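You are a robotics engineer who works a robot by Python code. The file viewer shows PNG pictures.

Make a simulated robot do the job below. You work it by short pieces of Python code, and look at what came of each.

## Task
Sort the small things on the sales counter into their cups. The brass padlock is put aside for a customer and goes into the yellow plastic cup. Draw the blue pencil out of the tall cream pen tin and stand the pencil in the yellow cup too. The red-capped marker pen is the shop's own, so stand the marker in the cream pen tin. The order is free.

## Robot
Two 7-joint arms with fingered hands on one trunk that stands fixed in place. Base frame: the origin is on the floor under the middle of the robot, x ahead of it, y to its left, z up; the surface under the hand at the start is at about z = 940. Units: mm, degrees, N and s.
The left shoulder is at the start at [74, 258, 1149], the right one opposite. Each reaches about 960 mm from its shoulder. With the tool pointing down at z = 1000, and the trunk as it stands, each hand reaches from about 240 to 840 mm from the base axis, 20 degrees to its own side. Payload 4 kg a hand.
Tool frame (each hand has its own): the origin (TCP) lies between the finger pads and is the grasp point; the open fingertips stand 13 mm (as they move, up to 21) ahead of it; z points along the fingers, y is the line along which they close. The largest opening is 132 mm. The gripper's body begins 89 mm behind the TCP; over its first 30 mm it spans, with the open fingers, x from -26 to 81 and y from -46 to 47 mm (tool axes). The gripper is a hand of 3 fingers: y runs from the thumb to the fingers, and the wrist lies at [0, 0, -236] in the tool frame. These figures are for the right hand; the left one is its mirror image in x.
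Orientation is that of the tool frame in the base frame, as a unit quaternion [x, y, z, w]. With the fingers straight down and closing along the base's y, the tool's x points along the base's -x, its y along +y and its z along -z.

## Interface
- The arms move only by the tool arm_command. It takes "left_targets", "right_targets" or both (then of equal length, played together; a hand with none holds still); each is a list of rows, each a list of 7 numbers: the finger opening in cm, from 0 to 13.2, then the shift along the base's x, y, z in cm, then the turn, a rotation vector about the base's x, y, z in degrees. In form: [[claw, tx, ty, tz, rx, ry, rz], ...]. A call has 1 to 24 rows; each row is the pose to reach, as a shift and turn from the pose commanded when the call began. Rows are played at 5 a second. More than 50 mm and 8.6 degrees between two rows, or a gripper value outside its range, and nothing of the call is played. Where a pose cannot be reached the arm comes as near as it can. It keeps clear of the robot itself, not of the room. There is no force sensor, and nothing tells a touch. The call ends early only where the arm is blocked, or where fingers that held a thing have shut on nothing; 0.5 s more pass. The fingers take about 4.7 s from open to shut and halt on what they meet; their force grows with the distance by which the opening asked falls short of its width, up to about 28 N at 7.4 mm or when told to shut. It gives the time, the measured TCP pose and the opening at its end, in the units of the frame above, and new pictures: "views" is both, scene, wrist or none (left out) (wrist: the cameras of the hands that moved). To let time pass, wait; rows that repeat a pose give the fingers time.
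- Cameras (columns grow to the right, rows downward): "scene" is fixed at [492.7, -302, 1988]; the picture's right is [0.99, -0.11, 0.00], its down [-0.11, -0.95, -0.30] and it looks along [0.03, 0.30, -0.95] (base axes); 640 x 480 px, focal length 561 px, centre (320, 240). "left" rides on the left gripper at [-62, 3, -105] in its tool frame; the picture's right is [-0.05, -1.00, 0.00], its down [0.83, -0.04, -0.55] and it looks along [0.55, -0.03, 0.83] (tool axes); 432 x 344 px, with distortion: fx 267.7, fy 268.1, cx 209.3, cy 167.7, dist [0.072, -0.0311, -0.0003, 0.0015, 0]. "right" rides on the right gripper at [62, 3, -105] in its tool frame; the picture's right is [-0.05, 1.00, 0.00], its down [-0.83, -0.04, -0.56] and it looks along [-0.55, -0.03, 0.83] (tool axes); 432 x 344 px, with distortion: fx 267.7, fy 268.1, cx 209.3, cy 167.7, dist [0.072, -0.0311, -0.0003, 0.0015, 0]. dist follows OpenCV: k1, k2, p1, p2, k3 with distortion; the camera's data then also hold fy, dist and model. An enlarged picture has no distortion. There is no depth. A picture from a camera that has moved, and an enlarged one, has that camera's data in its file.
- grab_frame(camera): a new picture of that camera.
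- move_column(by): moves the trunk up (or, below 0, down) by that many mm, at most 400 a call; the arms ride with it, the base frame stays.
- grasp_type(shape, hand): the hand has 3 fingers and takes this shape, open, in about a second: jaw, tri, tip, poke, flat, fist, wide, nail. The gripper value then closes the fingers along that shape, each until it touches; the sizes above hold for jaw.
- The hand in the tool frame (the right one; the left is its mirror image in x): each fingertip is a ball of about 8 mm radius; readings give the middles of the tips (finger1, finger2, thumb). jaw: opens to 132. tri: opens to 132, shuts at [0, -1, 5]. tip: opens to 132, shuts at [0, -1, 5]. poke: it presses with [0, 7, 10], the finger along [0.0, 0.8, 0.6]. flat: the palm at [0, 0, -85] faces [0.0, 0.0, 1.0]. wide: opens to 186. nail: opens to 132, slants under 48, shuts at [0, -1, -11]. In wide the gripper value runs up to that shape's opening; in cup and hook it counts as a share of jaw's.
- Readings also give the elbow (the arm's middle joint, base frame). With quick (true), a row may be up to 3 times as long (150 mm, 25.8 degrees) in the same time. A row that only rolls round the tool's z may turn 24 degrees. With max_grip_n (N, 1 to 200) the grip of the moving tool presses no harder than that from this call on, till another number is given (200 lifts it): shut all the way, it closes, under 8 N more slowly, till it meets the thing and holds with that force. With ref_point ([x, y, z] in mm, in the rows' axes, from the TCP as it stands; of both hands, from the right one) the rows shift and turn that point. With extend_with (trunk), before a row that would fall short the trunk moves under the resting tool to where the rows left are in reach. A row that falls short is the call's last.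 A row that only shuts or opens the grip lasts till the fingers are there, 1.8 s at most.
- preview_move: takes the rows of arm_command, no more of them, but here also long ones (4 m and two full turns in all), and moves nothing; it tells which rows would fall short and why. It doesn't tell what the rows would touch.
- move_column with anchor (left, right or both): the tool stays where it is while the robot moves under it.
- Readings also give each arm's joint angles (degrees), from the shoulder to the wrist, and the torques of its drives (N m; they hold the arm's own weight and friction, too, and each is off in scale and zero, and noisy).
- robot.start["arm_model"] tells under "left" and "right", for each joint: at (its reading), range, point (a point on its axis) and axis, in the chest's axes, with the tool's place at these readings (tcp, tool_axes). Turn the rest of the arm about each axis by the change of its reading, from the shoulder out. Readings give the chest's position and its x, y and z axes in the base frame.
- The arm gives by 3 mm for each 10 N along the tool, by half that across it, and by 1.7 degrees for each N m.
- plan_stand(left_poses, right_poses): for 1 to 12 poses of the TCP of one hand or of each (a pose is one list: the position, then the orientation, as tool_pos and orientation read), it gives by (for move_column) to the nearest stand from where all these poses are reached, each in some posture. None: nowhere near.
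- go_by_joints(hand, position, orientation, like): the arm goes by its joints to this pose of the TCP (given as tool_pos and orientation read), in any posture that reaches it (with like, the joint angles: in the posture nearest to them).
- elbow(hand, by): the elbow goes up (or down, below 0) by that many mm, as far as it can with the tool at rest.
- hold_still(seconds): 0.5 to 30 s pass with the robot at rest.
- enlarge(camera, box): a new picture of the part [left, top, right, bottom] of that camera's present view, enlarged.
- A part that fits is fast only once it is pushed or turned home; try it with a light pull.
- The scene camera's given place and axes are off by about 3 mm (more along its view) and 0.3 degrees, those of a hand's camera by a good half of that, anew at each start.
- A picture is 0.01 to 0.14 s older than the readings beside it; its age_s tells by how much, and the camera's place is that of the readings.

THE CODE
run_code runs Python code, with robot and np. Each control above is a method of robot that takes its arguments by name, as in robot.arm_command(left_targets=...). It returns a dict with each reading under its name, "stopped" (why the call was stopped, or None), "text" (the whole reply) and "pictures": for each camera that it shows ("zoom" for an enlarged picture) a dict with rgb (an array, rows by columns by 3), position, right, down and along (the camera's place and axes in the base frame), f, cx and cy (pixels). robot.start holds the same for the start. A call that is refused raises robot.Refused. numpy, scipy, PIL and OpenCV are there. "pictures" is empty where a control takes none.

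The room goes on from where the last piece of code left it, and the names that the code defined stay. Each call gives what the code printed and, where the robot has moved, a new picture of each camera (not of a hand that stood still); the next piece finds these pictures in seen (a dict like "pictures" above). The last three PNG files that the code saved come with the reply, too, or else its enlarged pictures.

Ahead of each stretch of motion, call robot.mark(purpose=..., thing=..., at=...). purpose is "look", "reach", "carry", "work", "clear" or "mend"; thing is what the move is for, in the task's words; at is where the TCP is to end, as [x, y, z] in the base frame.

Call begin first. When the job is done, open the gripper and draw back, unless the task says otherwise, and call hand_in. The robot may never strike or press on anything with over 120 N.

Request:
begin()

```text
The code runs in /workdir/runs/start0.
clock: 0.0
left_tool_pos: [548.3, 136.3, 1256.4]
left_orientation: [0.0, 1.0, 0.0, -0.001]
left_opening: 131.9
left_shape: jaw
left_fingertips: [[-12.5, 74.3, 5.0], [11.8, 74.4, 5.1], [-0.5, -75.2, 2.9]]
left_joint angles: [135.4, 29.0, -90.7, 68.3, -66.6, 115.2, -45.6]
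left_joint torques: [20.26, 0.32, 8.89, -4.63, 0.26, -0.41, -0.2]
left_elbow: [330.6, 393.8, 1326.6]
right_tool_pos: [401.7, -283.5, 1326.0]
right_orientation: [0.001, 1.0, 0.0, 0.0]
right_opening: 131.9
right_shape: jaw
right_fingertips: [[12.1, 73.7, 5.4], [-11.9, 74.2, 5.0], [0.4, -74.8, 3.8]]
right_joint angles: [16.6, 146.5, 20.0, 91.1, -30.1, 105.1, 107.9]
right_joint torques: [7.6, 6.12, 4.87, -6.98, 0.86, 0.02, -0.07]
right_elbow: [73.9, -438.1, 1440.2]
trunk travel left (down, up): [-187.0, 275.0]
chest position: [40.1, -0.3, 1155.6]
chest axes: [[0.9806, -0.0001, -0.1958], [0.0002, 1.0, 0.0004], [0.1958, -0.0005, 0.9806]]
at 0 s; pictures: scene, right, left
```

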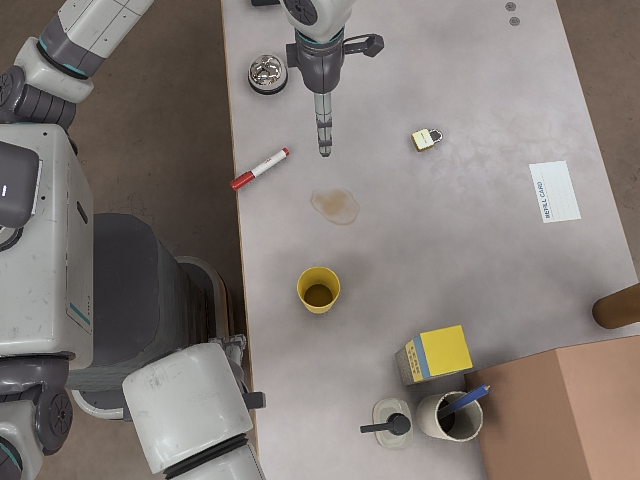

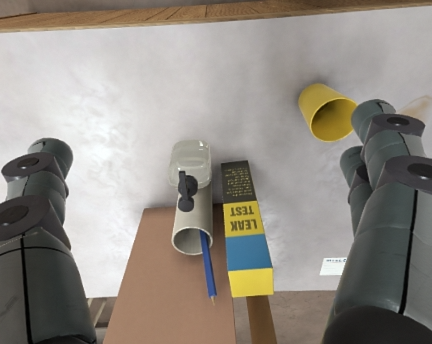

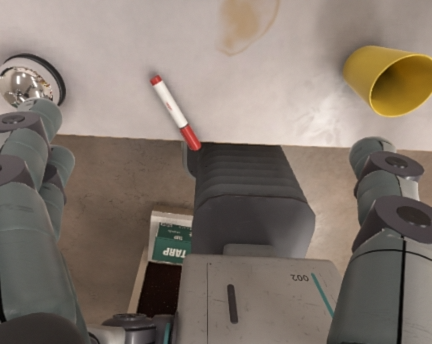

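```python
from PIL import Image
import json
S=robot.start
print(S.keys())
for k,p in S['pictures'].items():
    print(k,{a:(b if a!='rgb' else b.shape) for a,b in p.items()})
print(S['arm_model'])
def zoom(cam,box,name):
    r=robot.enlarge(camera=cam,box=box)
    p=r['pictures']['zoom']
    Image.fromarray(p['rgb']).save(name)
    print(name,{a:(b if a!='rgb' else b.shape) for a,b in p.items()})
    return p
z1=zoom('scene',[350,310,510,470],'z1.png')
z2=zoom('scene',[390,110,470,170],'z2.png')
z3=zoom('scene',[210,130,310,205],'z3.png')
```

```text
dict_keys(['stopped', 'text', 'clock', 'left_tool_pos', 'left_orientation', 'left_opening', 'left_shape', 'left_fingertips', 'left_joint angles', 'left_joint torques', 'left_elbow', 'right_tool_pos', 'right_orientation', 'right_opening', 'right_shape', 'right_fingertips', 'right_joint angles', 'right_joint torques', 'right_elbow', 'trunk travel left (down, up)', 'chest position', 'chest axes', 'pictures', 'arm_model'])
scene {'position': array([ 492.7, -302. , 1988. ]), 'right': array([ 0.9934, -0.1145,  0.    ]), 'down': array([-0.1091, -0.947 , -0.3023]), 'along': array([ 0.0346,  0.3003, -0.9532]), 'f': 561.2, 'cx': 320.0, 'cy': 240.0, 'age_s': 0.059, 'rgb': (480, 640, 3)}
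right {'position': array([ 340.7, -279.1, 1430.6]), 'right': array([ 5.450e-02,  9.986e-01, -6.000e-04]), 'down': array([ 0.831 , -0.045 ,  0.5544]), 'along': array([ 0.5535, -0.0308, -0.8323]), 'f': 267.7, 'cx': 209.3, 'cy': 167.7, 'fy': 268.1, 'dist': array([ 0.072 , -0.0311, -0.0003,  0.0015,  0.    ]), 'model': 'radial', 'age_s': 0.047, 'rgb': (344, 432, 3)}
left {'position': array([ 610.3,  138.8, 1361.8]), 'right': array([ 0.052 , -0.9986, -0.0013]), 'down': array([-0.8308, -0.0441,  0.5549]), 'along': array([-0.5542, -0.0278, -0.8319]), 'f': 267.7, 'cx': 209.3, 'cy': 167.7, 'fy': 268.1, 'dist': array([ 0.072 , -0.0311, -0.0003,  0.0015,  0.    ]), 'model': 'radial', 'age_s': 0.041, 'rgb': (344, 432, 3)}
{'left': {'at': [135.43, 29.01, -90.68, 68.26, -66.6, 115.21, -45.58], 'range': [[-66.0, 170.0], [-23.0, 147.0], [-147.0, 147.0], [2.0, 144.0], [-164.0, 164.0], [-115.0, 115.0], [-172.0, 172.0]], 'point': [[35.5, 185.2, 0.2], [35.5, 258.7, 0.2], [97.8, 308.1, 63.9], [254.1, 395.9, 223.2], [333.4, 345.0, 302.6], [427.8, 138.3, 431.9], [438.7, 138.2, 378.0]], 'axis': [[-0.0001, -1.0, 0.0004], [-0.7151, 0.0004, 0.6991], [-0.6114, -0.4852, -0.6251], [0.711, 0.01, -0.7031], [-0.5492, 0.6324, -0.5463], [0.6854, 0.7148, 0.1385], [-0.1987, 0.0006, 0.9801]], 'slides': [False, False, False, False, False, False, False], 'tcp': [474.7, 138.1, 200.3], 'tool_axes': [[-0.9801, -0.0008, -0.1987], [-0.0007, 1.0, -0.0007], [0.1987, -0.0006, -0.9801]]}, 'right': {'at': [16.63, 146.47, 20.03, 91.07, -30.13, 105.1, 107.93], 'range': [[-66.0, 170.0], [-23.0, 147.0], [-147.0, 147.0], [2.0, 144.0], [-164.0, 164.0], [-115.0, 115.0], [-172.0, 172.0]], 'point': [[35.4, -184.1, 0.4], [35.4, -257.7, 0.4], [10.8, -313.9, 81.7], [-20.1, -436.2, 285.7], [74.0, -418.1, 363.4], [269.3, -281.2, 470.4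], [280.3, -281.2, 416.5]], 'axis': [[-0.0001, -1.0, 0.0004], [-0.9571, 0.0, -0.2899], [-0.2417, -0.5521, 0.798], [-0.4782, 0.7834, 0.3971], [0.8487, 0.2958, 0.4384], [-0.3001, 0.9519, -0.0613], [0.1994, -0.0003, -0.9799]], 'slides': [False, False, False, False, False, False, False], 'tcp': [316.4, -281.3, 238.8], 'tool_axes': [[-0.9799, 0.0016, -0.1994], [0.0017, 1.0, 0.0001], [0.1994, -0.0003, -0.9799]]}}
z1.png {'position': array([ 492.7, -302. , 1988. ]), 'right': array([ 0.9934, -0.1145,  0.    ]), 'down': array([-0.1091, -0.947 , -0.3023]), 'along': array([ 0.0346,  0.3003, -0.9532]), 'f': 1683.7, 'cx': -10.0, 'cy': -210.0, 'age_s': 0.059, 'rgb': (480, 640, 3)}
z2.png {'position': array([ 492.7, -302. , 1988. ]), 'right': array([ 0.9934, -0.1145,  0.    ]), 'down': array([-0.1091, -0.947 , -0.3023]), 'along': array([ 0.0346,  0.3003, -0.9532]), 'f': 4489.9, 'cx': -560.0, 'cy': 1040.0, 'age_s': 0.059, 'rgb': (480, 640, 3)}
z3.png {'position': array([ 492.7, -302. , 1988. ]), 'right': array([ 0.9934, -0.1145,  0.    ]), 'down': array([-0.1091, -0.947 , -0.3023]), 'along': array([ 0.0346,  0.3003, -0.9532]), 'f': 3591.9, 'cx': 704.0, 'cy': 704.0, 'age_s': 0.059, 'rgb': (480, 640, 3)}
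at 0 s; pictures: z1.png, z2.png, z3.png
```

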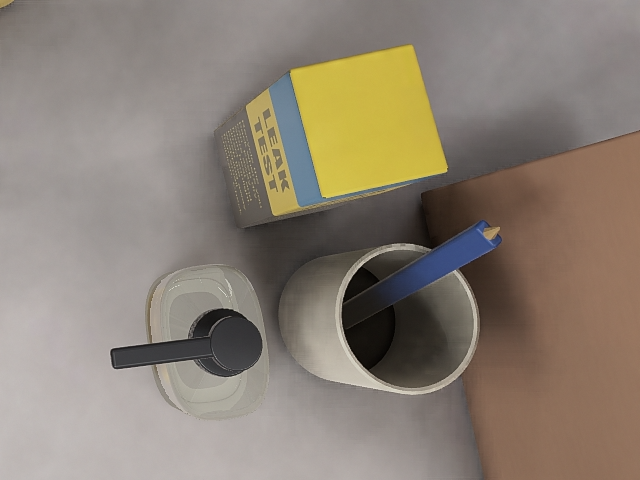

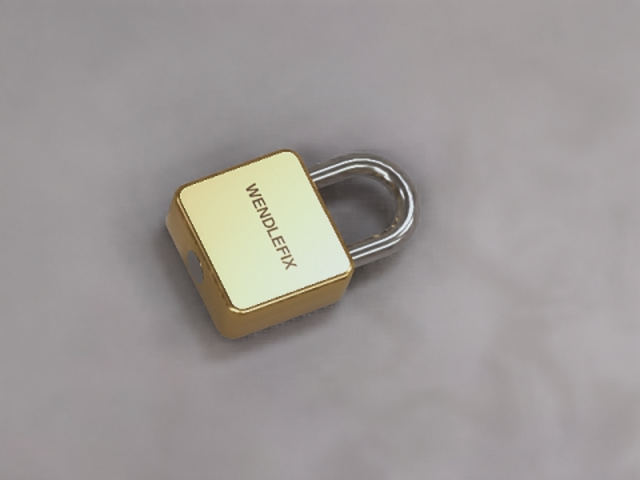

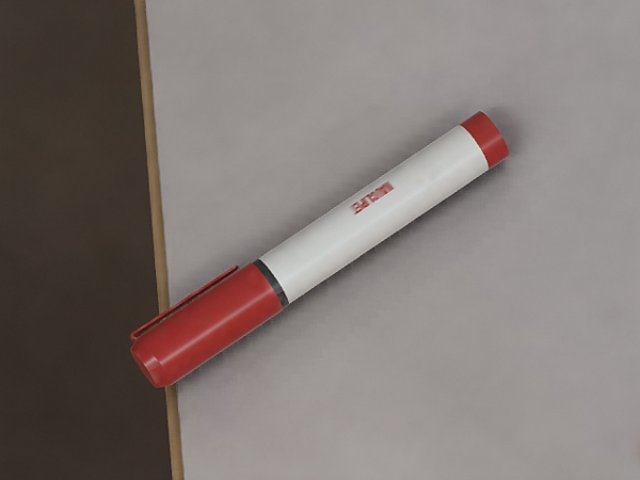

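```python
z4=zoom('right',[130,170,290,320],'z4.png')
z5=zoom('right',[280,70,380,150],'z5.png')
z6=zoom('scene',[280,260,360,320],'z6.png')
```

```text
z4.png {'position': array([ 340.7, -279.1, 1430.6]), 'right': array([ 5.450e-02,  9.986e-01, -6.000e-04]), 'down': array([ 0.831 , -0.045 ,  0.5544]), 'along': array([ 0.5535, -0.0308, -0.8323]), 'f': 624.7, 'cx': 214.5, 'cy': -5.3, 'age_s': 0.047, 'rgb': (343, 432, 3)}
z5.png {'position': array([ 340.7, -279.1, 1430.6]), 'right': array([ 5.450e-02,  9.986e-01, -6.000e-04]), 'down': array([ 0.831 , -0.045 ,  0.5544]), 'along': array([ 0.5535, -0.0308, -0.8323]), 'f': 1162.9, 'cx': -296.6, 'cy': 417.6, 'age_s': 0.047, 'rgb': (343, 432, 3)}
z6.png {'position': array([ 492.7, -302. , 1988. ]), 'right': array([ 0.9934, -0.1145,  0.    ]), 'down': array([-0.1091, -0.947 , -0.3023]), 'along': array([ 0.0346,  0.3003, -0.9532]), 'f': 4489.9, 'cx': 320.0, 'cy': -160.0, 'age_s': 0.059, 'rgb': (480, 640, 3)}
at 0 s; pictures: z4.png, z5.png, z6.png
```

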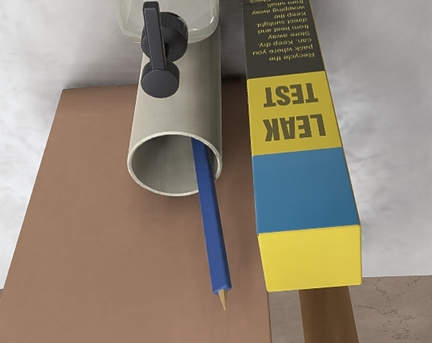

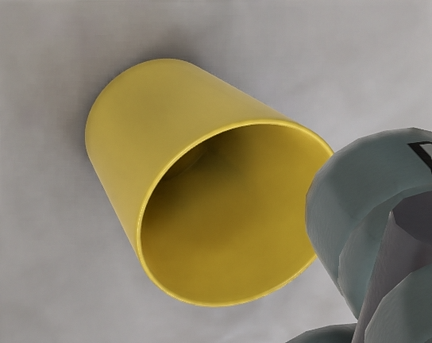

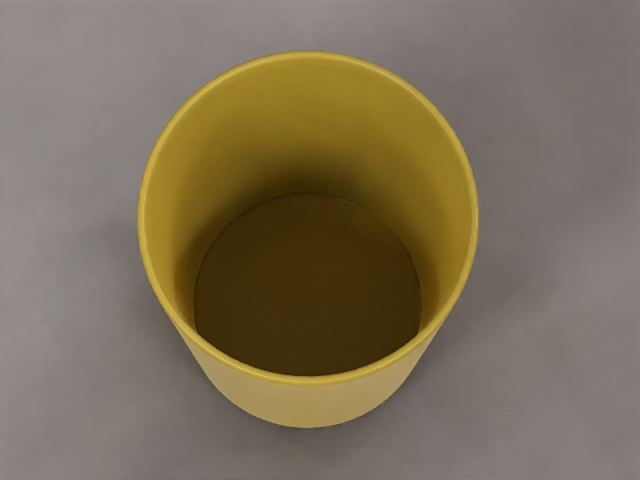

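```python
z7=zoom('left',[120,60,240,160],'z7.png')
z8=zoom('left',[322,35,432,125],'z8.png')
z9=zoom('scene',[320,240,640,480],'z9.png')
```

```text
z7.png {'position': array([ 610.3,  138.8, 1361.8]), 'right': array([ 0.052 , -0.9986, -0.0013]), 'down': array([-0.8308, -0.0441,  0.5549]), 'along': array([-0.5542, -0.0278, -0.8319]), 'f': 930.9, 'cx': 316.9, 'cy': 369.5, 'age_s': 0.041, 'rgb': (343, 432, 3)}
z8.png {'position': array([ 610.3,  138.8, 1361.8]), 'right': array([ 0.052 , -0.9986, -0.0013]), 'down': array([-0.8308, -0.0441,  0.5549]), 'along': array([-0.5542, -0.0278, -0.8319]), 'f': 1042.0, 'cx': -415.3, 'cy': 502.7, 'age_s': 0.041, 'rgb': (343, 432, 3)}
z9.png {'position': array([ 492.7, -302. , 1988. ]), 'right': array([ 0.9934, -0.1145,  0.    ]), 'down': array([-0.1091, -0.947 , -0.3023]), 'along': array([ 0.0346,  0.3003, -0.9532]), 'f': 1122.5, 'cx': 0.0, 'cy': 0.0, 'age_s': 0.059, 'rgb': (480, 640, 3)}
at 0 s; pictures: z7.png, z8.png, z9.png
```

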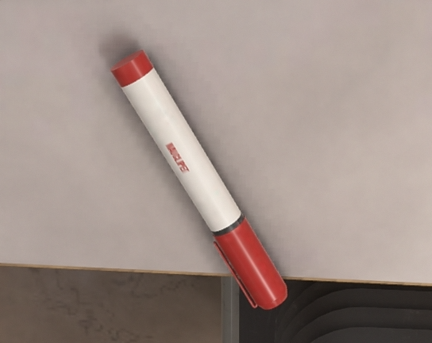

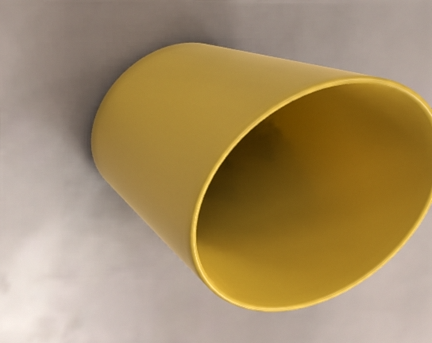

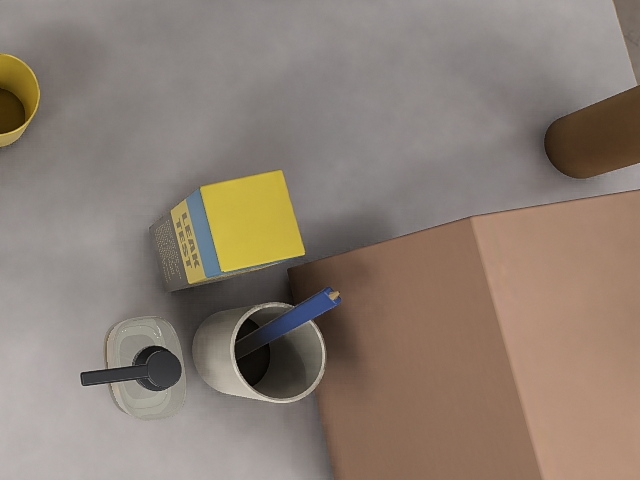

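```python
import cv2
from scipy.spatial.transform import Rotation as R
from scipy.optimize import least_squares
np.set_printoptions(precision=1,suppress=True,linewidth=150)
def ray(p,u,v):
    if 'dist' in p and p['dist'] is not None:
        K=np.array([[p['f'],0,p['cx']],[0,p.get('fy',p['f']),p['cy']],[0,0,1]])
        x,y=cv2.undistortPoints(np.array([[[u,v]]],float),K,np.array(p['dist'],float))[0,0]
    else:
        x=(u-p['cx'])/p['f'];y=(v-p['cy'])/p['f']
    d=np.array(p['along'])+x*np.array(p['right'])+y*np.array(p['down'])
    return np.array(p['position'],float),d/np.linalg.norm(d)
def onz(p,u,v,z):
    o,d=ray(p,u,v);return o+d*(z-o[2])/d[2]
def tri(*obs):
    A=np.zeros((3,3));b=np.zeros(3);rs=[]
    for p,u,v in obs:
        o,d=ray(p,u,v);M=np.eye(3)-np.outer(d,d);A+=M;b+=M@o;rs.append((o,M))
    X=np.linalg.solve(A,b)
    return X,[round(float(np.linalg.norm(M@(X-o))),1) for o,M in rs]
def proj(p,X):
    X=np.atleast_2d(X)-np.array(p['position'])
    x=X@p['right'];y=X@p['down'];z=X@p['along'];x=x/z;y=y/z
    if 'dist' in p and p['dist'] is not None:
        k1,k2,p1,p2,k3=p['dist'];r2=x*x+y*y;k=1+k1*r2+k2*r2**2+k3*r2**3
        x,y=x*k+2*p1*x*y+p2*(r2+2*x*x),y*k+p1*(r2+2*y*y)+2*p2*x*y
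    return np.stack([p['cx']+p['f']*x,p['cy']+p.get('fy',p['f'])*y],1)
print('pencil tip',tri((z1,499,229),(z4,225,310)))
print('pencil top of blue',tri((z1,489,234),(z4,222,290)))
print('box top corners',tri((z1,291,70),(z4,361,225)),tri((z1,322,197),(z4,258,233)),tri((z1,448,171),(z4,264,291)),tri((z1,413,45),(z4,361,285)))
print('box bottom', onz(z1,241,227,940), onz(z1,214,135,940))
print('soap top',tri((z1,237,344),(z4,160,82)),'spout',tri((z1,112,358),(z4,151,4)))
print('marker ends',tri((z3,488,137),(z7,130,64)),tri((z3,147,366),(z7,274,302)),'band',tri((z3,273,281),(z7,229,226)))
print('carton corner',onz(z1,421,192,940), onz(z4,63,89,940))
print('table edge',onz(z3,145,0,940),onz(z3,184,479,940),onz(z7,0,263,940),onz(z7,431,283,940))
```

```text
pencil tip (array([ 722.3, -290.7, 1214.3]), [2.8, 2.8])
pencil top of blue (array([ 721. , -292.3, 1201.8]), [2.9, 2.9])
box top corners (array([ 643. , -210.9, 1213. ]), [3.4, 3.4]) (array([ 646.7, -268.4, 1213.5]), [3.2, 3.2]) (array([ 705.2, -264.6, 1212.8]), [4.2, 4.2]) (array([ 700.6, -206.4, 1213.4]), [3.7, 3.7])
box bottom [ 649.5 -264.   940. ] [ 641.8 -208.   940. ]
soap top (array([ 610.8, -327.3, 1124.5]), [2.3, 2.3]) spout (array([ 549.4, -326.5, 1124.4]), [2.1, 2.1])
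marker ends (array([487.2, 218.6, 948.1]), [5.0, 5.0]) (array([372.8, 151.6, 950.3]), [3.9, 3.9]) band (array([414.7, 174.4, 953. ]), [4.3, 4.3])
carton corner [ 761.3 -256.1  940. ] [ 777.1 -462.5  940. ]
table edge [377.1 288.5 940. ] [377.9 120.  940. ] [385.6 288.3 940. ] [385.6  69.1 940. ]
at 0 s; pictures: none, as the robot has not moved
```

```python
z10=zoom('scene',[240,0,440,170],'z10.png')
z11=zoom('scene',[295,115,355,160],'z11.png')
z12=zoom('right',[150,190,230,270],'z12.png')
def toolR(r,h): return R.from_quat(r[h+'_orientation']).as_matrix()
def tips(r,h): return np.array(r[h+'_tool_pos'])+np.array(r[h+'_fingertips'])@toolR(r,h).T
print(tips(S,'left'),proj(z11,tips(S,'left')),proj(z10,tips(S,'left')))
```

```text
z10.png {'position': array([ 492.7, -302. , 1988. ]), 'right': array([ 1. , -0.1,  0. ]), 'down': array([-0.1, -0.9, -0.3]), 'along': array([ 0. ,  0.3, -1. ]), 'f': 1584.7, 'cx': 263.5, 'cy': 677.6, 'age_s': 0.059, 'rgb': (480, 640, 3)}
z11.png {'position': array([ 492.7, -302. , 1988. ]), 'right': array([ 1. , -0.1,  0. ]), 'down': array([-0.1, -0.9, -0.3]), 'along': array([ 0. ,  0.3, -1. ]), 'f': 5986.5, 'cx': 266.7, 'cy': 1333.3, 'age_s': 0.059, 'rgb': (480, 640, 3)}
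z12.png {'position': array([ 340.7, -279.1, 1430.6]), 'right': array([ 0.1,  1. , -0. ]), 'down': array([ 0.8, -0. ,  0.6]), 'along': array([ 0.6, -0. , -0.8]), 'f': 1161.7, 'cx': 299.4, 'cy': -96.3, 'age_s': 0.047, 'rgb': (343, 432, 3)}
[[ 560.8  210.6 1251.4]
 [ 536.5  210.7 1251.3]
 [ 548.8   61.1 1253.5]] [[ 329.1 -550.8]
 [ 160.6 -534.6]
 [ 371.1  389. ]] [[280.  178.8]
 [235.4 183.2]
 [291.1 427.6]]
at 0 s; pictures: z10.png, z11.png, z12.png
```

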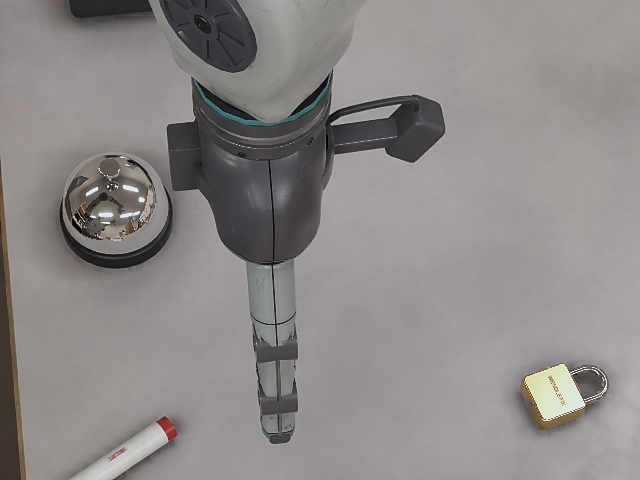

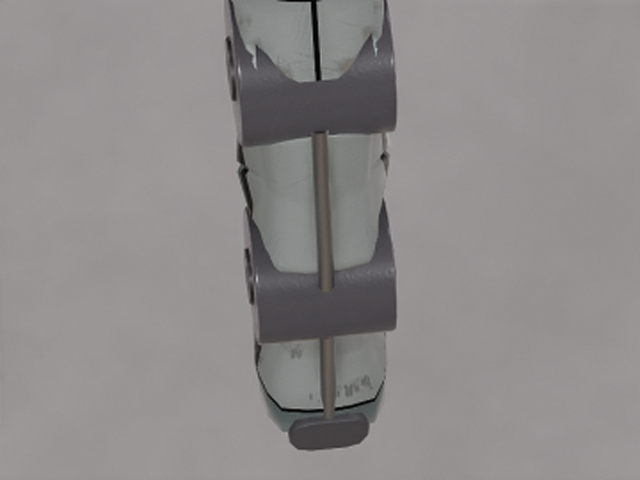

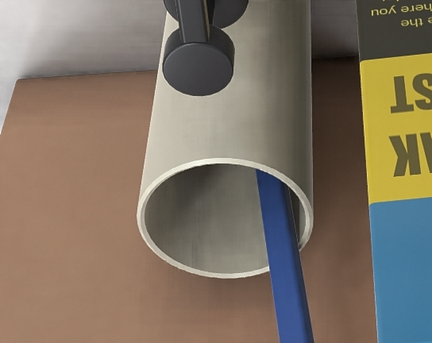

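```python
np.set_printoptions(precision=2,suppress=True,linewidth=150)
def corr(p,e):
    q=dict(p);Rm=R.from_rotvec(np.radians(e[3:6])).as_matrix()
    q['position']=np.array(p['position'])+e[:3]
    for k in('right','down','along'): q[k]=Rm@np.array(p[k])
    return q
camof={id(z):c for z,c in[(z1,0),(z2,0),(z3,0),(z6,0),(z9,0),(z10,0),(z11,0),(z4,1),(z5,1),(z12,1),(z7,2),(z8,2)]}
pts={'ptip':[(z1,499,229),(z4,225,310)],
'b1':[(z1,291,70),(z4,361,225)],'b2':[(z1,322,197),(z4,258,233)],'b3':[(z1,448,171),(z4,264,291)],'b4':[(z1,413,45),(z4,361,285)],
'soap':[(z1,237,344),(z12,198,68)],'spout':[(z1,112,358),(z4,151,4)],
'm1':[(z3,492,134),(z7,128,60)],'m2':[(z3,147,366),(z7,274,302)],'mb':[(z3,272,283),(z7,228,222)]}
circ={'tin':[(z1,[(337,318),(480,320),(408,243),(410,394),(358,265),(460,372),(357,371)]),(z12,[(137,215),(313,217),(225,158),(222,279),(160,177),(160,258),(290,178)])],
'cup':[(z6,[(138,222),(479,222),(308,51),(308,385),(187,102),(430,103),(190,341),(428,340)]),(z5,[(136,238),(215,307),(268,118),(170,163),(160,287),(290,280),(320,136)]),(z8,[(190,240),(272,311),(355,76),(240,133),(215,292),(380,267),(415,96)])]}
names=list(pts)
def res(x):
    E=x[:18].reshape(3,6);P=x[18:18+3*len(names)].reshape(-1,3);C=x[18+3*len(names):].reshape(-1,4)
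    r=list(E[0]/[3,3,5,.3,.3,.3])+list(E[1]/[1.7,1.7,2,.2,.2,.2])+list(E[2]/[1.7,1.7,2,.2,.2,.2])
    for n,X in zip(names,P):
        for p,u,v in pts[n]:
            o,d=ray(corr(p,E[camof[id(p)]]),u,v);w=X-o;r+=list((w-d*(w@d))/0.9)
    o,d=ray(corr(z11,E[0]),321,385);w=tips(S,'left')[2]-o;r+=list((w-d*(w@d))/[0.8,3,3])
    for (n,obs),c in zip(circ.items(),C):
        for p,uv in obs:
            for u,v in uv:
                X=onz(corr(p,E[camof[id(p)]]),u,v,c[2]);r.append((np.linalg.norm(X[:2]-c[:2])-c[3])/1.2)
    return np.array(r)
x0=np.r_[np.zeros(18),np.concatenate([tri(*pts[n])[0] for n in names]),[690,-330,1110,37],[515,-90,1050,38]]
sol=least_squares(res,x0);x=sol.x
E=x[:18].reshape(3,6);print(E,sol.cost)
P=dict(zip(names,x[18:18+3*len(names)].reshape(-1,3)))
for n in P:print(n,P[n])
print(x[18+3*len(names):].reshape(-1,4))
sc=lambda p:corr(p,E[0])
print('tin base',onz(sc(z1),279,317,940),'tin floor edge',onz(sc(z1),396,320,944))
print('cup floor',onz(sc(z6),195,305,944),onz(sc(z6),421,305,944),onz(sc(z6),308,192,944),onz(sc(z6),308,428,940))
for z in (955,958,960):
  print('lock',z,[onz(sc(z2),u,v,z)[:2] for u,v in[(174,189),(296,146),(357,272),(233,317)]])
print('lock bottom',onz(sc(z2),226,342,940),onz(sc(z2),164,218,940),'shackle',onz(sc(z2),416,192,949))
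```

```text
[[ 1.79 -0.96 -1.55 -0.19 -0.28 -0.22]
 [-1.17  1.1   0.54  0.08  0.09  0.1 ]
 [ 0.77  0.09  0.33  0.02 -0.05  0.11]] 7.223913579026536
ptip [ 729.5  -292.03 1209.03]
b1 [ 649.32 -210.94 1207.41]
b2 [ 653.45 -269.25 1207.45]
b3 [ 712.27 -265.5  1207.41]
b4 [ 707.27 -206.52 1208.4 ]
soap [ 618.36 -329.42 1114.61]
spout [ 556.56 -328.87 1110.91]
m1 [494.08 215.87 950.36]
m2 [379.22 148.36 953.37]
mb [420.34 172.14 951.46]
[[ 705.66 -327.57 1109.24   35.73]
 [ 521.92  -92.63 1039.73   36.6 ]]
tin base [ 670.37 -322.87  940.  ] tin floor edge [ 738.16 -332.66  944.  ]
cup floor [495.74 -89.07 944.  ] [548.64 -95.32 944.  ] [525.39 -65.14 944.  ] [ 518.85 -120.48  940.  ]
lock 955 [array([751.99, 223.19]), array([785.24, 231.73]), array([794.41, 194.53]), array([760.83, 185.7 ])]
lock 958 [array([751.24, 221.66]), array([784.39, 230.18]), array([793.53, 193.08]), array([760.06, 184.28])]
lock 960 [array([750.74, 220.64]), array([783.83, 229.14]), array([792.95, 192.12]), array([759.54, 183.33])]
lock bottom [761.7  186.01 940.  ] [751.75 222.86 940.  ] shackle [815.37 218.18 949.  ]
at 0 s; pictures: none, as the robot has not moved
```

```python
from scipy.spatial.transform import Slerp
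from scipy.interpolate import PchipInterpolator, CubicSpline
CUP=np.array([521.9,-92.6,1040.]);TIN=np.array([705.7,-327.6,1109.])
for z in (1250,1300,1330,1350,1370):print(z,onz(sc(z9),470,216,z))
print(onz(sc(z1),421,192,940),onz(sc(z1),483,479,940))
R0=R.from_quat([0,1,0,0])
def Rz(a):return R.from_euler('z',a,degrees=True)
def Ry(a):return R.from_euler('y',a,degrees=True)
def ori(az,tilt,roll=0):
    # tool z leans from straight down toward azimuth az by tilt
    return Rz(az)*Ry(-tilt)*R0*Rz(roll)
cmd={h:[np.array(S[h+'_tool_pos'],float),R.from_quat(S[h+'_orientation']),13.2] for h in('left','right')}
last=S
def path(h,wps,n=None,vmax=40,wmax=7.5,ease=True):
    """wps: list of (pos,rot,claw); smooth path from the commanded pose"""
    p0,r0,g0=cmd[h]
    Ps=np.array([p0]+[np.array(w[0],float) for w in wps]);Rs=[r0]+[w[1] for w in wps];G=[g0]+[w[2] for w in wps]
    c=[0]
    for i in range(1,len(Ps)):
        c.append(c[-1]+max(np.linalg.norm(Ps[i]-Ps[i-1])/vmax,np.degrees((Rs[i]*Rs[i-1].inv()).magnitude())/wmax,1e-3))
    c=np.array(c);fp=PchipInterpolator(c,Ps);fr=Slerp(c,R.concatenate(Rs))
    s=np.linspace(0,c[-1],600);pp=fp(s);rr=fr(s)
    d=np.r_[0,np.cumsum(np.maximum(np.maximum(np.linalg.norm(np.diff(pp,axis=0),axis=1)/vmax,np.degrees((rr[1:]*rr[:-1].inv()).magnitude())/wmax),1e-9))]
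    if n is None:n=int(np.ceil(d[-1]+(1.5 if ease else 0)))
    w=np.ones(n)
    if ease and n>=4:w[0]=.45;w[1]=.85;w[-1]=.4;w[-2]=.8
    t=np.clip(np.interp(np.cumsum(w)/w.sum()*d[-1],d,s),0,c[-1])
    return [(fp(a),fr(a),float(np.interp(a,c,G))) for a in t]
def rows(h,ps):
    p0,r0,_=cmd[h];out=[];prev=np.zeros(3)
    for p,r,g in ps:
        v=np.degrees((r*r0.inv()).as_rotvec());nv=np.linalg.norm(v)
        if nv>1e-6:
            v2=v*(1-360/nv)
            if np.linalg.norm(v2-prev)<np.linalg.norm(v-prev):v=v2
        prev=v
        out.append([round(float(a),3) for a in [g,*((p-p0)/10),*v]])
    return out
def prev(h,ps):
    r=robot.preview_move(**{h+'_targets':rows(h,ps)});print(r['text']);return r
def show(r,h):
    print('t',r['clock'],'stopped',r['stopped']);
    for k in('tool_pos','opening','fingertips','joint angles','joint torques','elbow'):print(k,r[h+'_'+k])
    print('err',np.array(r[h+'_tool_pos'])-cmd[h][0],np.degrees((R.from_quat(r[h+'_orientation'])*cmd[h][1].inv()).as_rotvec()),'chest',r['chest position'])
def go(h,ps,**kw):
    global last
    r=robot.arm_command(**{h+'_targets':rows(h,ps)},**kw)
    cmd[h]=[np.array(ps[-1][0]),ps[-1][1],ps[-1][2]];last=r;show(r,h)
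    if r['stopped']:print(r['text'])
    return r
LOCK=np.array([773,208.5,949.]);Rl=ori(14.3,10)
pre=LOCK-Rl.apply([0,0,85])
ps=path('left',[(pre+[-45,-14,70],ori(12,8),7),(pre,Rl,5.6)],n=14)
print(pre);r=prev('left',ps);print(r.keys())
Rc=ori(90,-50)
ps2=path('left',[(pre,Rl,5.6),(LOCK+[0,0,12],Rl,5.6),(LOCK+[-20,-10,110],Rl,5.6),(CUP+[0,20,80],Rc,5.6),(CUP+[0,0,20],Rc,5.6)],n=24)
r=prev('left',ps2)
```

```text
1250 [ 811.6  -255.47 1250.  ]
1300 [ 790.07 -258.69 1300.  ]
1330 [ 777.16 -260.62 1330.  ]
1350 [ 768.54 -261.91 1350.  ]
1370 [ 759.93 -263.2  1370.  ]
[ 768.26 -261.63  940.  ] [ 772.43 -425.04  940.  ]
[ 758.7   204.85 1032.71]
every row is in reach
left fingertips at the last pose, as now bent (base frame): [[751.0, 281.0, 1031.0], [729.0, 275.0, 1027.0], [777.0, 134.0, 1030.0]]
dict_keys(['stopped', 'text', 'every row is in reach', 'left fingertips at the last pose, as now bent (base frame)', 'pictures'])
every row is in reach
left fingertips at the last pose, as now bent (base frame): [[447.0, -87.0, 1049.0], [447.0, -103.0, 1067.0], [596.0, -94.0, 1059.0]]
at 0 s; pictures: scene
```

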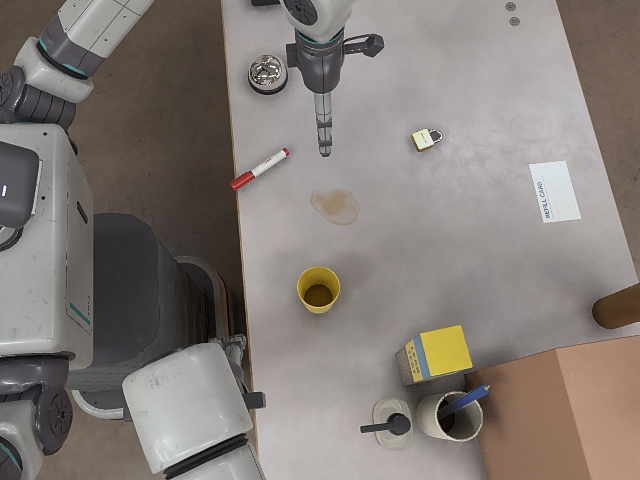

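```python
robot.mark(purpose='reach',thing='brass padlock',at=[771,208,961])
r=go('left',ps,views='wrist')
pl=r['pictures']['left'];uv=proj(pl,LOCK+[8,2,0])[0];print(uv)
za=zoom('left',[int(uv[0]-70),int(uv[1]-56),int(uv[0]+70),int(uv[1]+56)],'za.png')
```

```text
t 4.0 stopped None
tool_pos [757.1, 207.5, 1035.6]
opening 55.5
fingertips [[-11.9, 35.5, 4.9], [11.7, 35.7, 5.6], [0.3, -36.7, 4.3]]
joint angles [120.4, 23.8, -110.3, 48.1, -74.7, 84.7, -53.9]
joint torques [25.17, 0.23, 8.61, -5.05, 0.3, -0.48, -0.23]
elbow [380.9, 366.3, 1248.2]
err [-1.6   2.65  2.89] [-0.08 -0.06 -0.13] chest [38.6, 0.2, 1156.2]
[212.12  78.96]
za.png {'position': array([ 798.6,  219.8, 1149.7]), 'right': array([ 0.3 , -0.96,  0.01]), 'down': array([-0.88, -0.27,  0.4 ]), 'along': array([-0.38, -0.13, -0.92]), 'f': 831.1, 'cx': 207.9, 'cy': 445.1, 'age_s': 0.03, 'rgb': (343, 432, 3)}
at 4 s; pictures: scene, left, za.png
```

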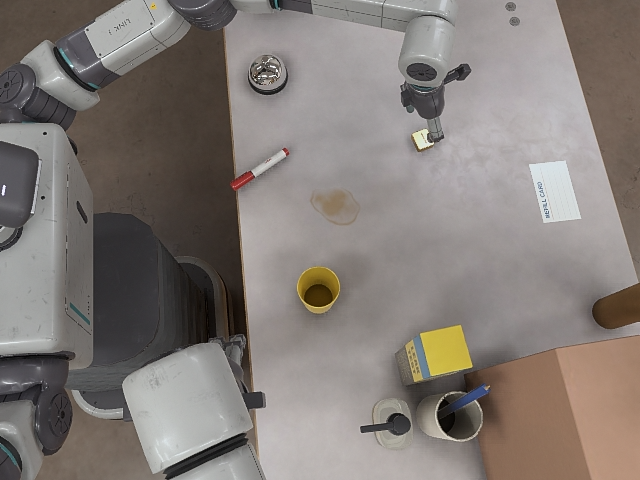

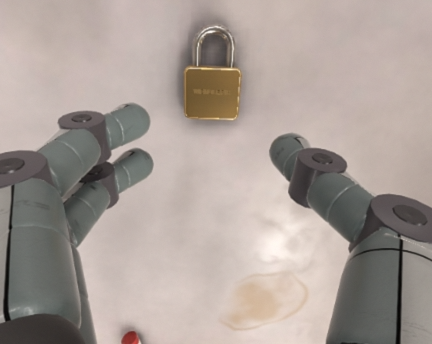

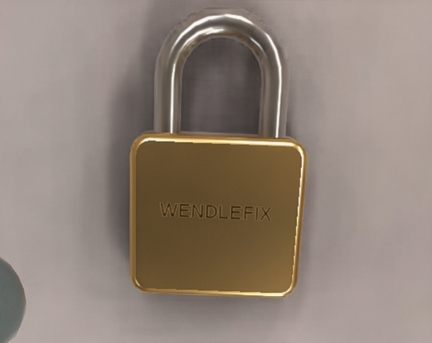

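```python
# corrections of the hand cameras, kept in the tool frame
def handcorr(p,r,h):
    e=E[2 if h=='left' else 1];M=toolR(r,h)@toolR(S,h).T
    return corr(p,np.r_[M@e[:3],M@e[3:]])
zc=handcorr(za,last,'left')
print('W',tri((sc(z2),250,186),(zc,160,210)),'X',tri((sc(z2),292,268),(zc,271,215)))
for z in (955,957,959):
    c=np.array([onz(zc,u,v,z) for u,v in[(132,136),(307,143),(296,296),(132,291)]])
    print(z,c.mean(0),np.linalg.norm(c-np.roll(c,1,0),axis=1),np.degrees(np.arctan2(*(c[0]+c[1]-c[2]-c[3])[1::-1])))
print('shackle',onz(zc,223,9,950),onz(zc,154,100,950),onz(zc,288,100,950))
print(proj(handcorr(pl,last,'left'),tips(last,'left')),proj(pl,tips(last,'left')))
g=robot.grab_frame(camera='left');print(g['text'])
```

```text
W (array([770.94, 220.8 , 956.98]), [0.0, 0.0]) X (array([777.43, 196.51, 957.28]), [0.1, 0.1])
955 [772.5  207.83 955.  ] [34.51 38.69 34.31 38.97] 15.448045412706879
957 [772.77 207.95 957.  ] [34.16 38.3  33.96 38.58] 15.44804541270684
959 [773.04 208.08 959.  ] [33.8  37.9  33.6  38.18] 15.448045412706875
shackle [814.04 219.5  950.  ] [792.35 228.67 950.  ] [801.22 200.2  950.  ]
[[127.1  122.19]
 [132.7  165.97]
 [283.6  154.64]] [[126.61 120.78]
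 [132.41 164.92]
 [284.12 153.21]]
taken
at 4 s; pictures: none, as the robot has not moved
```

```python
def sync(h): cmd[h][0]=np.array(last[h+'_tool_pos'],float)
sync('left')
Rl=ori(15,10)
r=go('left',path('left',[([771.8,208.3,956.3],Rl,5.0)],vmax=25),views='wrist')
print(tips(r,'left'))
```

```text
t 5.5 stopped None
tool_pos [773.0, 204.9, 956.6]
opening 50.1
fingertips [[-11.6, 32.3, 5.0], [12.4, 31.0, 5.1], [-0.5, -34.6, 4.1]]
joint angles [113.6, 22.3, -111.1, 45.9, -76.6, 78.6, -53.1]
joint torques [25.43, 1.6, 7.71, -4.2, 0.06, -0.44, -0.2]
elbow [395.4, 359.6, 1208.8]
err [ 1.2 -3.4  0.3] [ 0.18 -0.05  0.14] chest [38.6, -0.2, 1156.1]
[[776.43 239.3  953.8 ]
 [753.98 231.89 949.49]
 [783.2  171.83 952.55]]
at 5 s; pictures: scene, left
```

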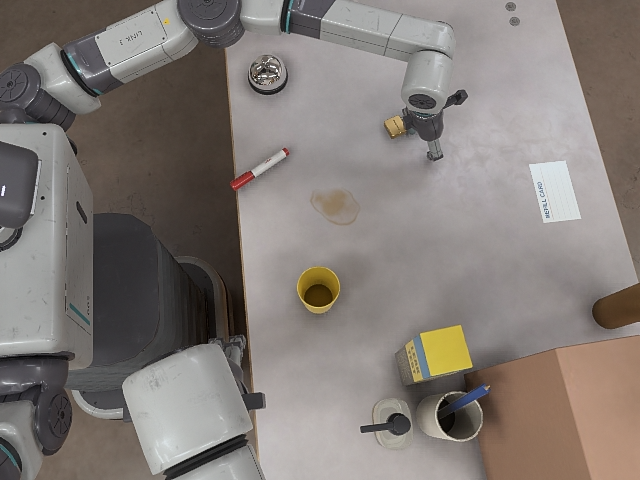

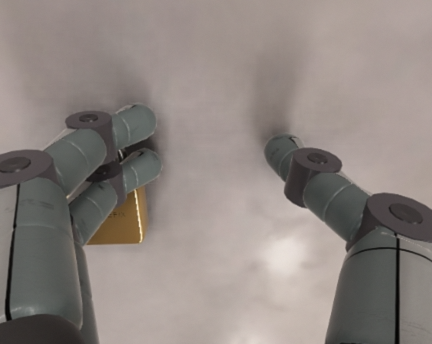

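```python
print(last['text'])
print({a:b for a,b in seen['left'].items() if a!='rgb'});print({a:b for a,b in last['pictures']['left'].items() if a!='rgb'})
Image.fromarray(last['pictures']['left']['rgb']).save('w.png')
zb=zoom('scene',[370,95,460,165],'zb.png')
zc=zoom('left',[50,120,210,260],'zc.png')
c0=cmd['left'];cmd['left']=[np.array([757.1,207.5,1035.6]),ori(14.3,10),5.6]
print(np.array(rows('left',path('left',[([771.8,208.3,956.3],Rl,5.0)],vmax=25))));cmd['left']=c0
```

```text
clock: 5.5
left_tool_pos: [773.0, 204.9, 956.6]
left_orientation: [-0.131, 0.987, 0.013, 0.087]
left_opening: 50.1
left_shape: jaw
left_fingertips: [[-11.6, 32.3, 5.0], [12.4, 31.0, 5.1], [-0.5, -34.6, 4.1]]
left_joint angles: [113.6, 22.3, -111.1, 45.9, -76.6, 78.6, -53.1]
left_joint torques: [25.43, 1.6, 7.71, -4.2, 0.06, -0.44, -0.2]
left_elbow: [395.4, 359.6, 1208.8]
right_tool_pos: [401.6, -283.8, 1325.8]
right_orientation: [0.001, 1.0, 0.001, -0.001]
right_opening: 131.9
right_shape: jaw
right_fingertips: [[12.1, 73.7, 5.4], [-11.9, 74.2, 5.0], [0.4, -74.8, 3.8]]
right_joint angles: [16.6, 146.4, 20.0, 91.2, -30.1, 105.0, 108.0]
right_joint torques: [7.05, 6.5, 4.82, -7.31, 0.9, 0.08, -0.13]
right_elbow: [76.9, -438.5, 1441.8]
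left joints allow a turn about the tool's z of: [110.0, -230.0]
trunk travel left (down, up): [-187.0, 275.0]
chest position: [38.6, -0.2, 1156.1]
chest axes: [[0.9808, 0.0001, -0.1949], [0.0001, 1.0, 0.0006], [0.1949, -0.0006, 0.9808]]
{'position': array([ 812.9,  216.2, 1071.8]), 'right': array([ 0.31, -0.95,  0.01]), 'down': array([-0.87, -0.28,  0.4 ]), 'along': array([-0.38, -0.13, -0.92]), 'f': 267.7, 'cx': 209.3, 'cy': 167.7, 'fy': 268.1, 'dist': array([ 0.07, -0.03, -0.  ,  0.  ,  0.  ]), 'model': 'radial', 'age_s': 0.024}
{'position': array([ 812.9,  216.2, 1071.8]), 'right': array([ 0.31, -0.95,  0.01]), 'down': array([-0.87, -0.28,  0.4 ]), 'along': array([-0.38, -0.13, -0.92]), 'f': 267.7, 'cx': 209.3, 'cy': 167.7, 'fy': 268.1, 'dist': array([ 0.07, -0.03, -0.  ,  0.  ,  0.  ]), 'model': 'radial', 'age_s': 0.024}
zb.png {'position': array([ 492.7, -302. , 1988. ]), 'right': array([ 0.99, -0.11,  0.  ]), 'down': array([-0.11, -0.95, -0.3 ]), 'along': array([ 0.03,  0.3 , -0.95]), 'f': 3848.4, 'cx': -331.4, 'cy': 994.3, 'age_s': 0.042, 'rgb': (480, 640, 3)}
zc.png {'position': array([ 812.9,  216.2, 1071.8]), 'right': array([ 0.31, -0.95,  0.01]), 'down': array([-0.87, -0.28,  0.4 ]), 'along': array([-0.38, -0.13, -0.92]), 'f': 661.2, 'cx': 408.2, 'cy': 117.2, 'age_s': 0.024, 'rgb': (343, 432, 3)}
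[[ 5.52  0.19  0.01 -1.02  0.   -0.    0.09]
 [ 5.38  0.55  0.03 -2.94  0.   -0.    0.26]
 [ 5.21  0.97  0.05 -5.21  0.    0.    0.46]
 [ 5.07  1.3   0.07 -7.02  0.    0.    0.62]
 [ 5.    1.47  0.08 -7.93  0.    0.    0.7 ]]
at 5 s; pictures: w.png, zb.png, zc.png
```

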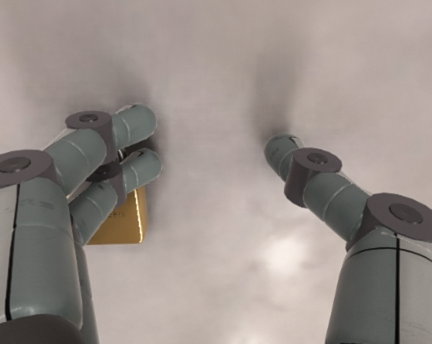

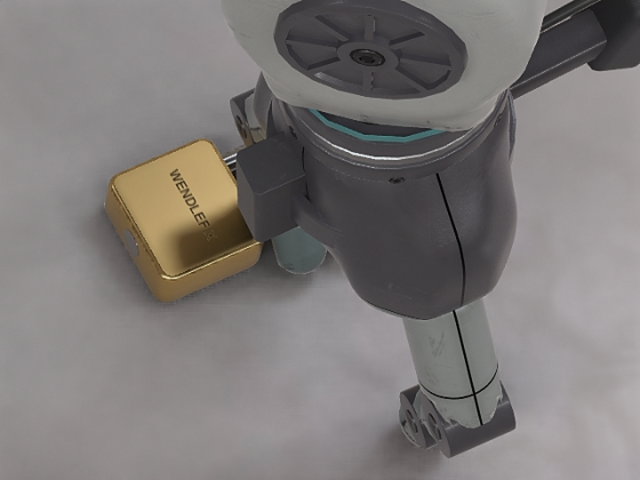

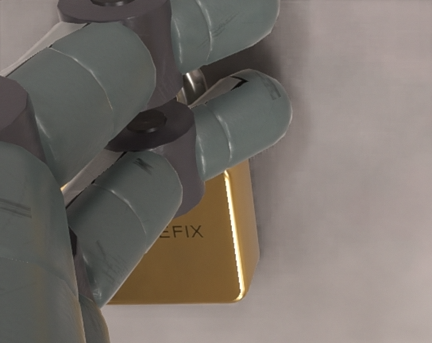

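```python
zcc=handcorr(zc,last,'left')
print('X',tri((sc(zb),212,240),(zcc,203,231)))
c=np.array([onz(sc(zb),u,v,957) for u,v in[(107,178),(209,135),(166,283)]]);print(c,(c[1]+c[2])/2,np.degrees(np.arctan2(*(c[1]-c[0])[1::-1])),np.degrees(np.arctan2(*(c[0]-c[2])[1::-1]))-90)
c2=np.array([onz(zcc,u,v,957) for u,v in[(247,303),(110,304),(229,172)]]);print(c2,np.degrees(np.arctan2(*(c2[2]-c2[0])[1::-1])),np.degrees(np.arctan2(*(c2[1]-c2[0])[1::-1]))-90)
W=onz(sc(zb),174,171,957);X=onz(sc(zb),212,240,957);print(W,X,(W+X)/2,np.degrees(np.arctan2(*(W-X)[1::-1]))-90)
```

```text
X (array([727.75, 232.81, 956.34]), [0.8, 0.8])
[[699.34 257.55 957.  ]
 [732.16 268.4  957.  ]
 [711.47 220.77 957.  ]] [721.81 244.59 957.  ] 18.310300194534822 18.246820115820924
[[713.52 219.35 957.  ]
 [704.15 247.41 957.  ]
 [743.86 229.8  957.  ]] 19.005630021814337 18.464907334042195
[719.74 257.56 957.  ] [727.38 233.33 957.  ] [723.56 245.44 957.  ] 17.514682175406065
at 5 s; pictures: none, as the robot has not moved
```

```python
robot.mark(purpose='mend',thing='brass padlock',at=[721.7,244.1,956])
sync('left')
Rl=ori(18.4,10)
r=go('left',path('left',[([771,205.5,982],ori(15.5,10),5.4),([745,225,996],ori(17,10),5.8),([718,243,990],Rl,6.0)],vmax=22),views='wrist')
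pl=r['pictures']['left'];uv=proj(pl,[730,246,950])[0];print(uv)
za=zoom('left',[int(uv[0]-80),int(uv[1]-70),int(uv[0]+80),int(uv[1]+70)],'za.png')
```

```text
t 7.2 stopped None
tool_pos [716.3, 244.1, 989.0]
opening 59.8
fingertips [[-11.6, 37.0, 4.8], [12.3, 38.2, 5.3], [0.1, -39.3, 4.7]]
joint angles [121.6, 35.1, -113.2, 65.6, -77.5, 79.7, -44.1]
joint torques [24.28, -0.49, 10.02, -4.69, 0.24, -0.44, -0.23]
elbow [353.1, 428.7, 1241.3]
err [-1.7  1.1 -1. ] [-0.17 -0.37  0.07] chest [39.5, 0.9, 1156.4]
[213.2  104.84]
za.png {'position': array([ 754.9,  260.6, 1104. ]), 'right': array([ 0.37, -0.93,  0.01]), 'down': array([-0.85, -0.33,  0.4 ]), 'along': array([-0.37, -0.16, -0.92]), 'f': 667.3, 'cx': 207.2, 'cy': 327.3, 'age_s': 0.055, 'rgb': (343, 432, 3)}
at 7 s; pictures: scene, left, za.png
```

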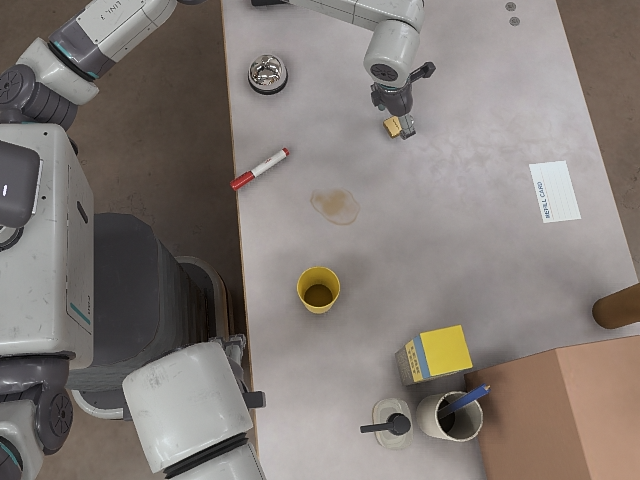

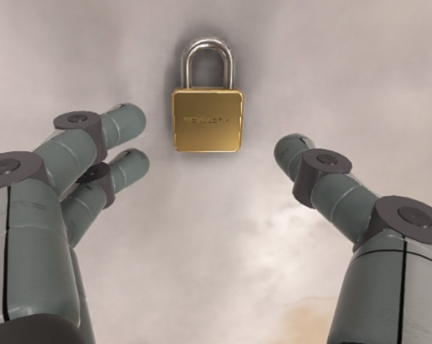

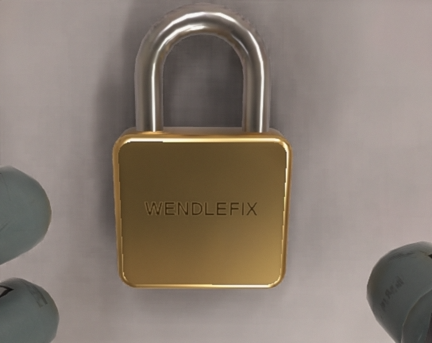

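```python
zc=handcorr(za,last,'left')
c=np.array([onz(zc,u,v,957) for u,v in[(114,136),(291,137),(282,288),(121,288)]]);m=c.mean(0)
az=np.degrees(np.arctan2(*(c[0]+c[1]-c[2]-c[3])[1::-1]));print(m,az,np.linalg.norm(c-np.roll(c,1,0),axis=1))
assert np.linalg.norm(m[:2]-[722.7,243.8])<4
tg=np.array([m[0]-1.0,m[1]+0.3,956.2]);Rl=ori(az,10)
cmd['left'][0]=(cmd['left'][0]+np.array(last['left_tool_pos']))/2
robot.mark(purpose='reach',thing='brass padlock',at=[float(a) for a in tg])
r=go('left',path('left',[(tg+[0,0,.4],Rl,5.2)],n=4),views='wrist')
print(tips(r,'left'))
```

```text
[721.5  246.33 957.  ] 21.01436864700482 [34.58 37.94 34.51 37.84]
t 8.4 stopped None
tool_pos [719.0, 249.6, 956.5]
opening 51.3
fingertips [[-11.6, 32.3, 5.1], [12.0, 32.5, 5.4], [-0.6, -35.0, 4.3]]
joint angles [118.9, 34.8, -113.9, 64.9, -78.6, 77.5, -41.8]
joint torques [22.53, -0.26, 9.09, -4.33, 0.22, -0.42, -0.18]
elbow [360.5, 428.1, 1229.0]
err [-1.5   2.97 -0.1 ] [ 0.13  0.11 -0.19] chest [39.5, 0.7, 1156.4]
[[719.01 284.17 953.57]
 [697.26 276.12 949.2 ]
 [732.69 217.37 952.27]]
at 8 s; pictures: scene, left
```

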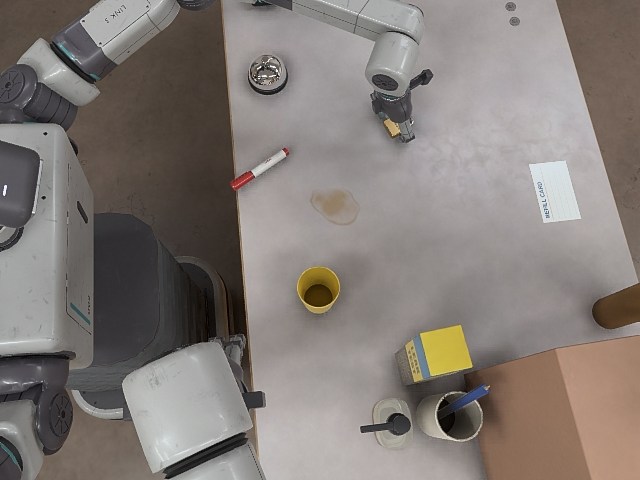

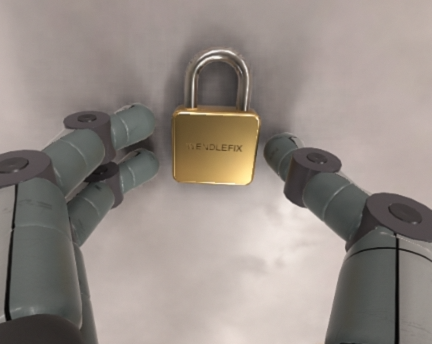

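```python
r=go('left',[(cmd['left'][0],cmd['left'][1],2.8)],views='wrist',max_grip_n=20)
print(r['text'])
```

```text
t 9.8 stopped None
tool_pos [718.7, 249.8, 956.0]
opening 37.8
fingertips [[-11.8, 26.0, 5.0], [11.5, 26.2, 5.2], [-0.5, -24.4, 3.2]]
joint angles [118.9, 34.8, -113.9, 64.8, -78.6, 77.6, -41.9]
joint torques [21.7, -0.19, 9.27, -4.13, 0.18, -0.79, -0.17]
elbow [356.2, 427.8, 1226.5]
err [-1.8   3.17 -0.6 ] [ 0.13  0.11 -0.19] chest [39.4, 0.8, 1156.4]
clock: 9.8
left_tool_pos: [718.7, 249.8, 956.0]
left_orientation: [-0.18, 0.98, 0.017, 0.085]
left_opening: 37.8
left_shape: jaw
left_fingertips: [[-11.8, 26.0, 5.0], [11.5, 26.2, 5.2], [-0.5, -24.4, 3.2]]
left_joint angles: [118.9, 34.8, -113.9, 64.8, -78.6, 77.6, -41.9]
left_joint torques: [21.7, -0.19, 9.27, -4.13, 0.18, -0.79, -0.17]
left_elbow: [356.2, 427.8, 1226.5]
right_tool_pos: [400.8, -282.4, 1326.7]
right_orientation: [0.001, 1.0, 0.0, -0.001]
right_opening: 131.9
right_shape: jaw
right_fingertips: [[12.1, 73.7, 5.4], [-11.9, 74.2, 5.0], [0.4, -74.8, 3.8]]
right_joint angles: [16.7, 146.5, 20.0, 91.1, -30.1, 105.2, 107.9]
right_joint torques: [7.15, 5.83, 4.8, -6.92, 0.83, 0.04, -0.07]
right_elbow: [74.9, -437.7, 1440.5]
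left joints allow a turn about the tool's z of: [130.0, -220.0]
trunk travel left (down, up): [-187.0, 275.0]
chest position: [39.4, 0.8, 1156.4]
chest axes: [[0.9806, 0.0, -0.1961], [0.0, 1.0, 0.0001], [0.1961, -0.0001, 0.9806]]
at 10 s; pictures: scene, left
```

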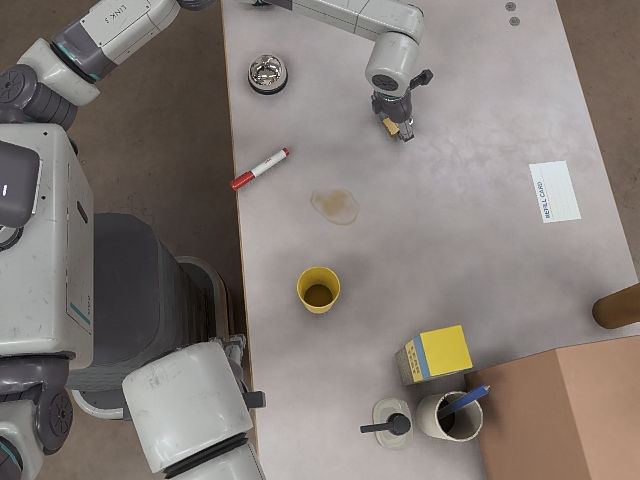

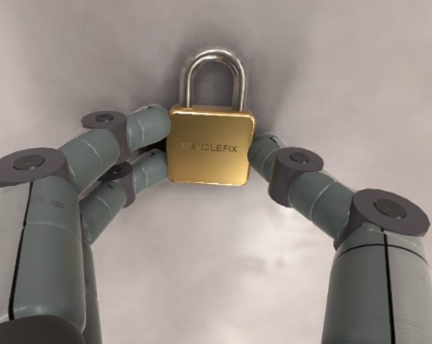

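```python
p0=cmd['left'][0].copy();Rg=cmd['left'][1]
Rc=ori(100,-55)
sl=Slerp([0,1],R.concatenate([Rg,Rc]))
ah=np.array([np.cos(np.radians(100)),np.sin(np.radians(100)),0])
rel=CUP+3.5*ah+[0,0,23]
ps=path('left',[(p0+[-3,-3,45],Rg,2.8),([640,110,1100],sl(.45),2.8),(rel+[8,14,55],sl(.97),2.8),(rel+[0,0,35],Rc,2.8)])
print(len(ps));pv=prev('left',ps)
assert 'every row is in reach' in pv['text']
robot.mark(purpose='carry',thing='brass padlock',at=[float(a) for a in rel])
r=go('left',ps,views='both')
zb=zoom('scene',[270,220,370,320],'zb.png')
```

```text
17
every row is in reach
left fingertips at the last pose, as now bent (base frame): [[495.0, -89.0, 1084.0], [498.0, -103.0, 1104.0], [546.0, -86.0, 1095.0]]
t 14.4 stopped None
tool_pos [522.2, -88.7, 1098.3]
opening 36.7
fingertips [[-11.8, 26.0, 5.0], [11.5, 26.2, 5.2], [0.1, -25.6, 3.5]]
joint angles [120.1, 39.2, -103.4, 105.1, -52.1, 34.0, 59.8]
joint torques [20.35, 1.21, 11.84, -3.81, 0.46, -1.09, -0.15]
elbow [345.1, 450.8, 1234.3]
err [0.91 0.45 0.3 ] [ 0.42 -0.02  0.09] chest [39.4, 0.0, 1155.8]
zb.png {'position': array([ 492.7, -302. , 1988. ]), 'right': array([ 0.99, -0.11,  0.  ]), 'down': array([-0.11, -0.95, -0.3 ]), 'along': array([ 0.03,  0.3 , -0.95]), 'f': 2693.9, 'cx': 320.0, 'cy': 96.0, 'age_s': 0.042, 'rgb': (480, 640, 3)}
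at 14 s; pictures: scene, left, zb.png
```

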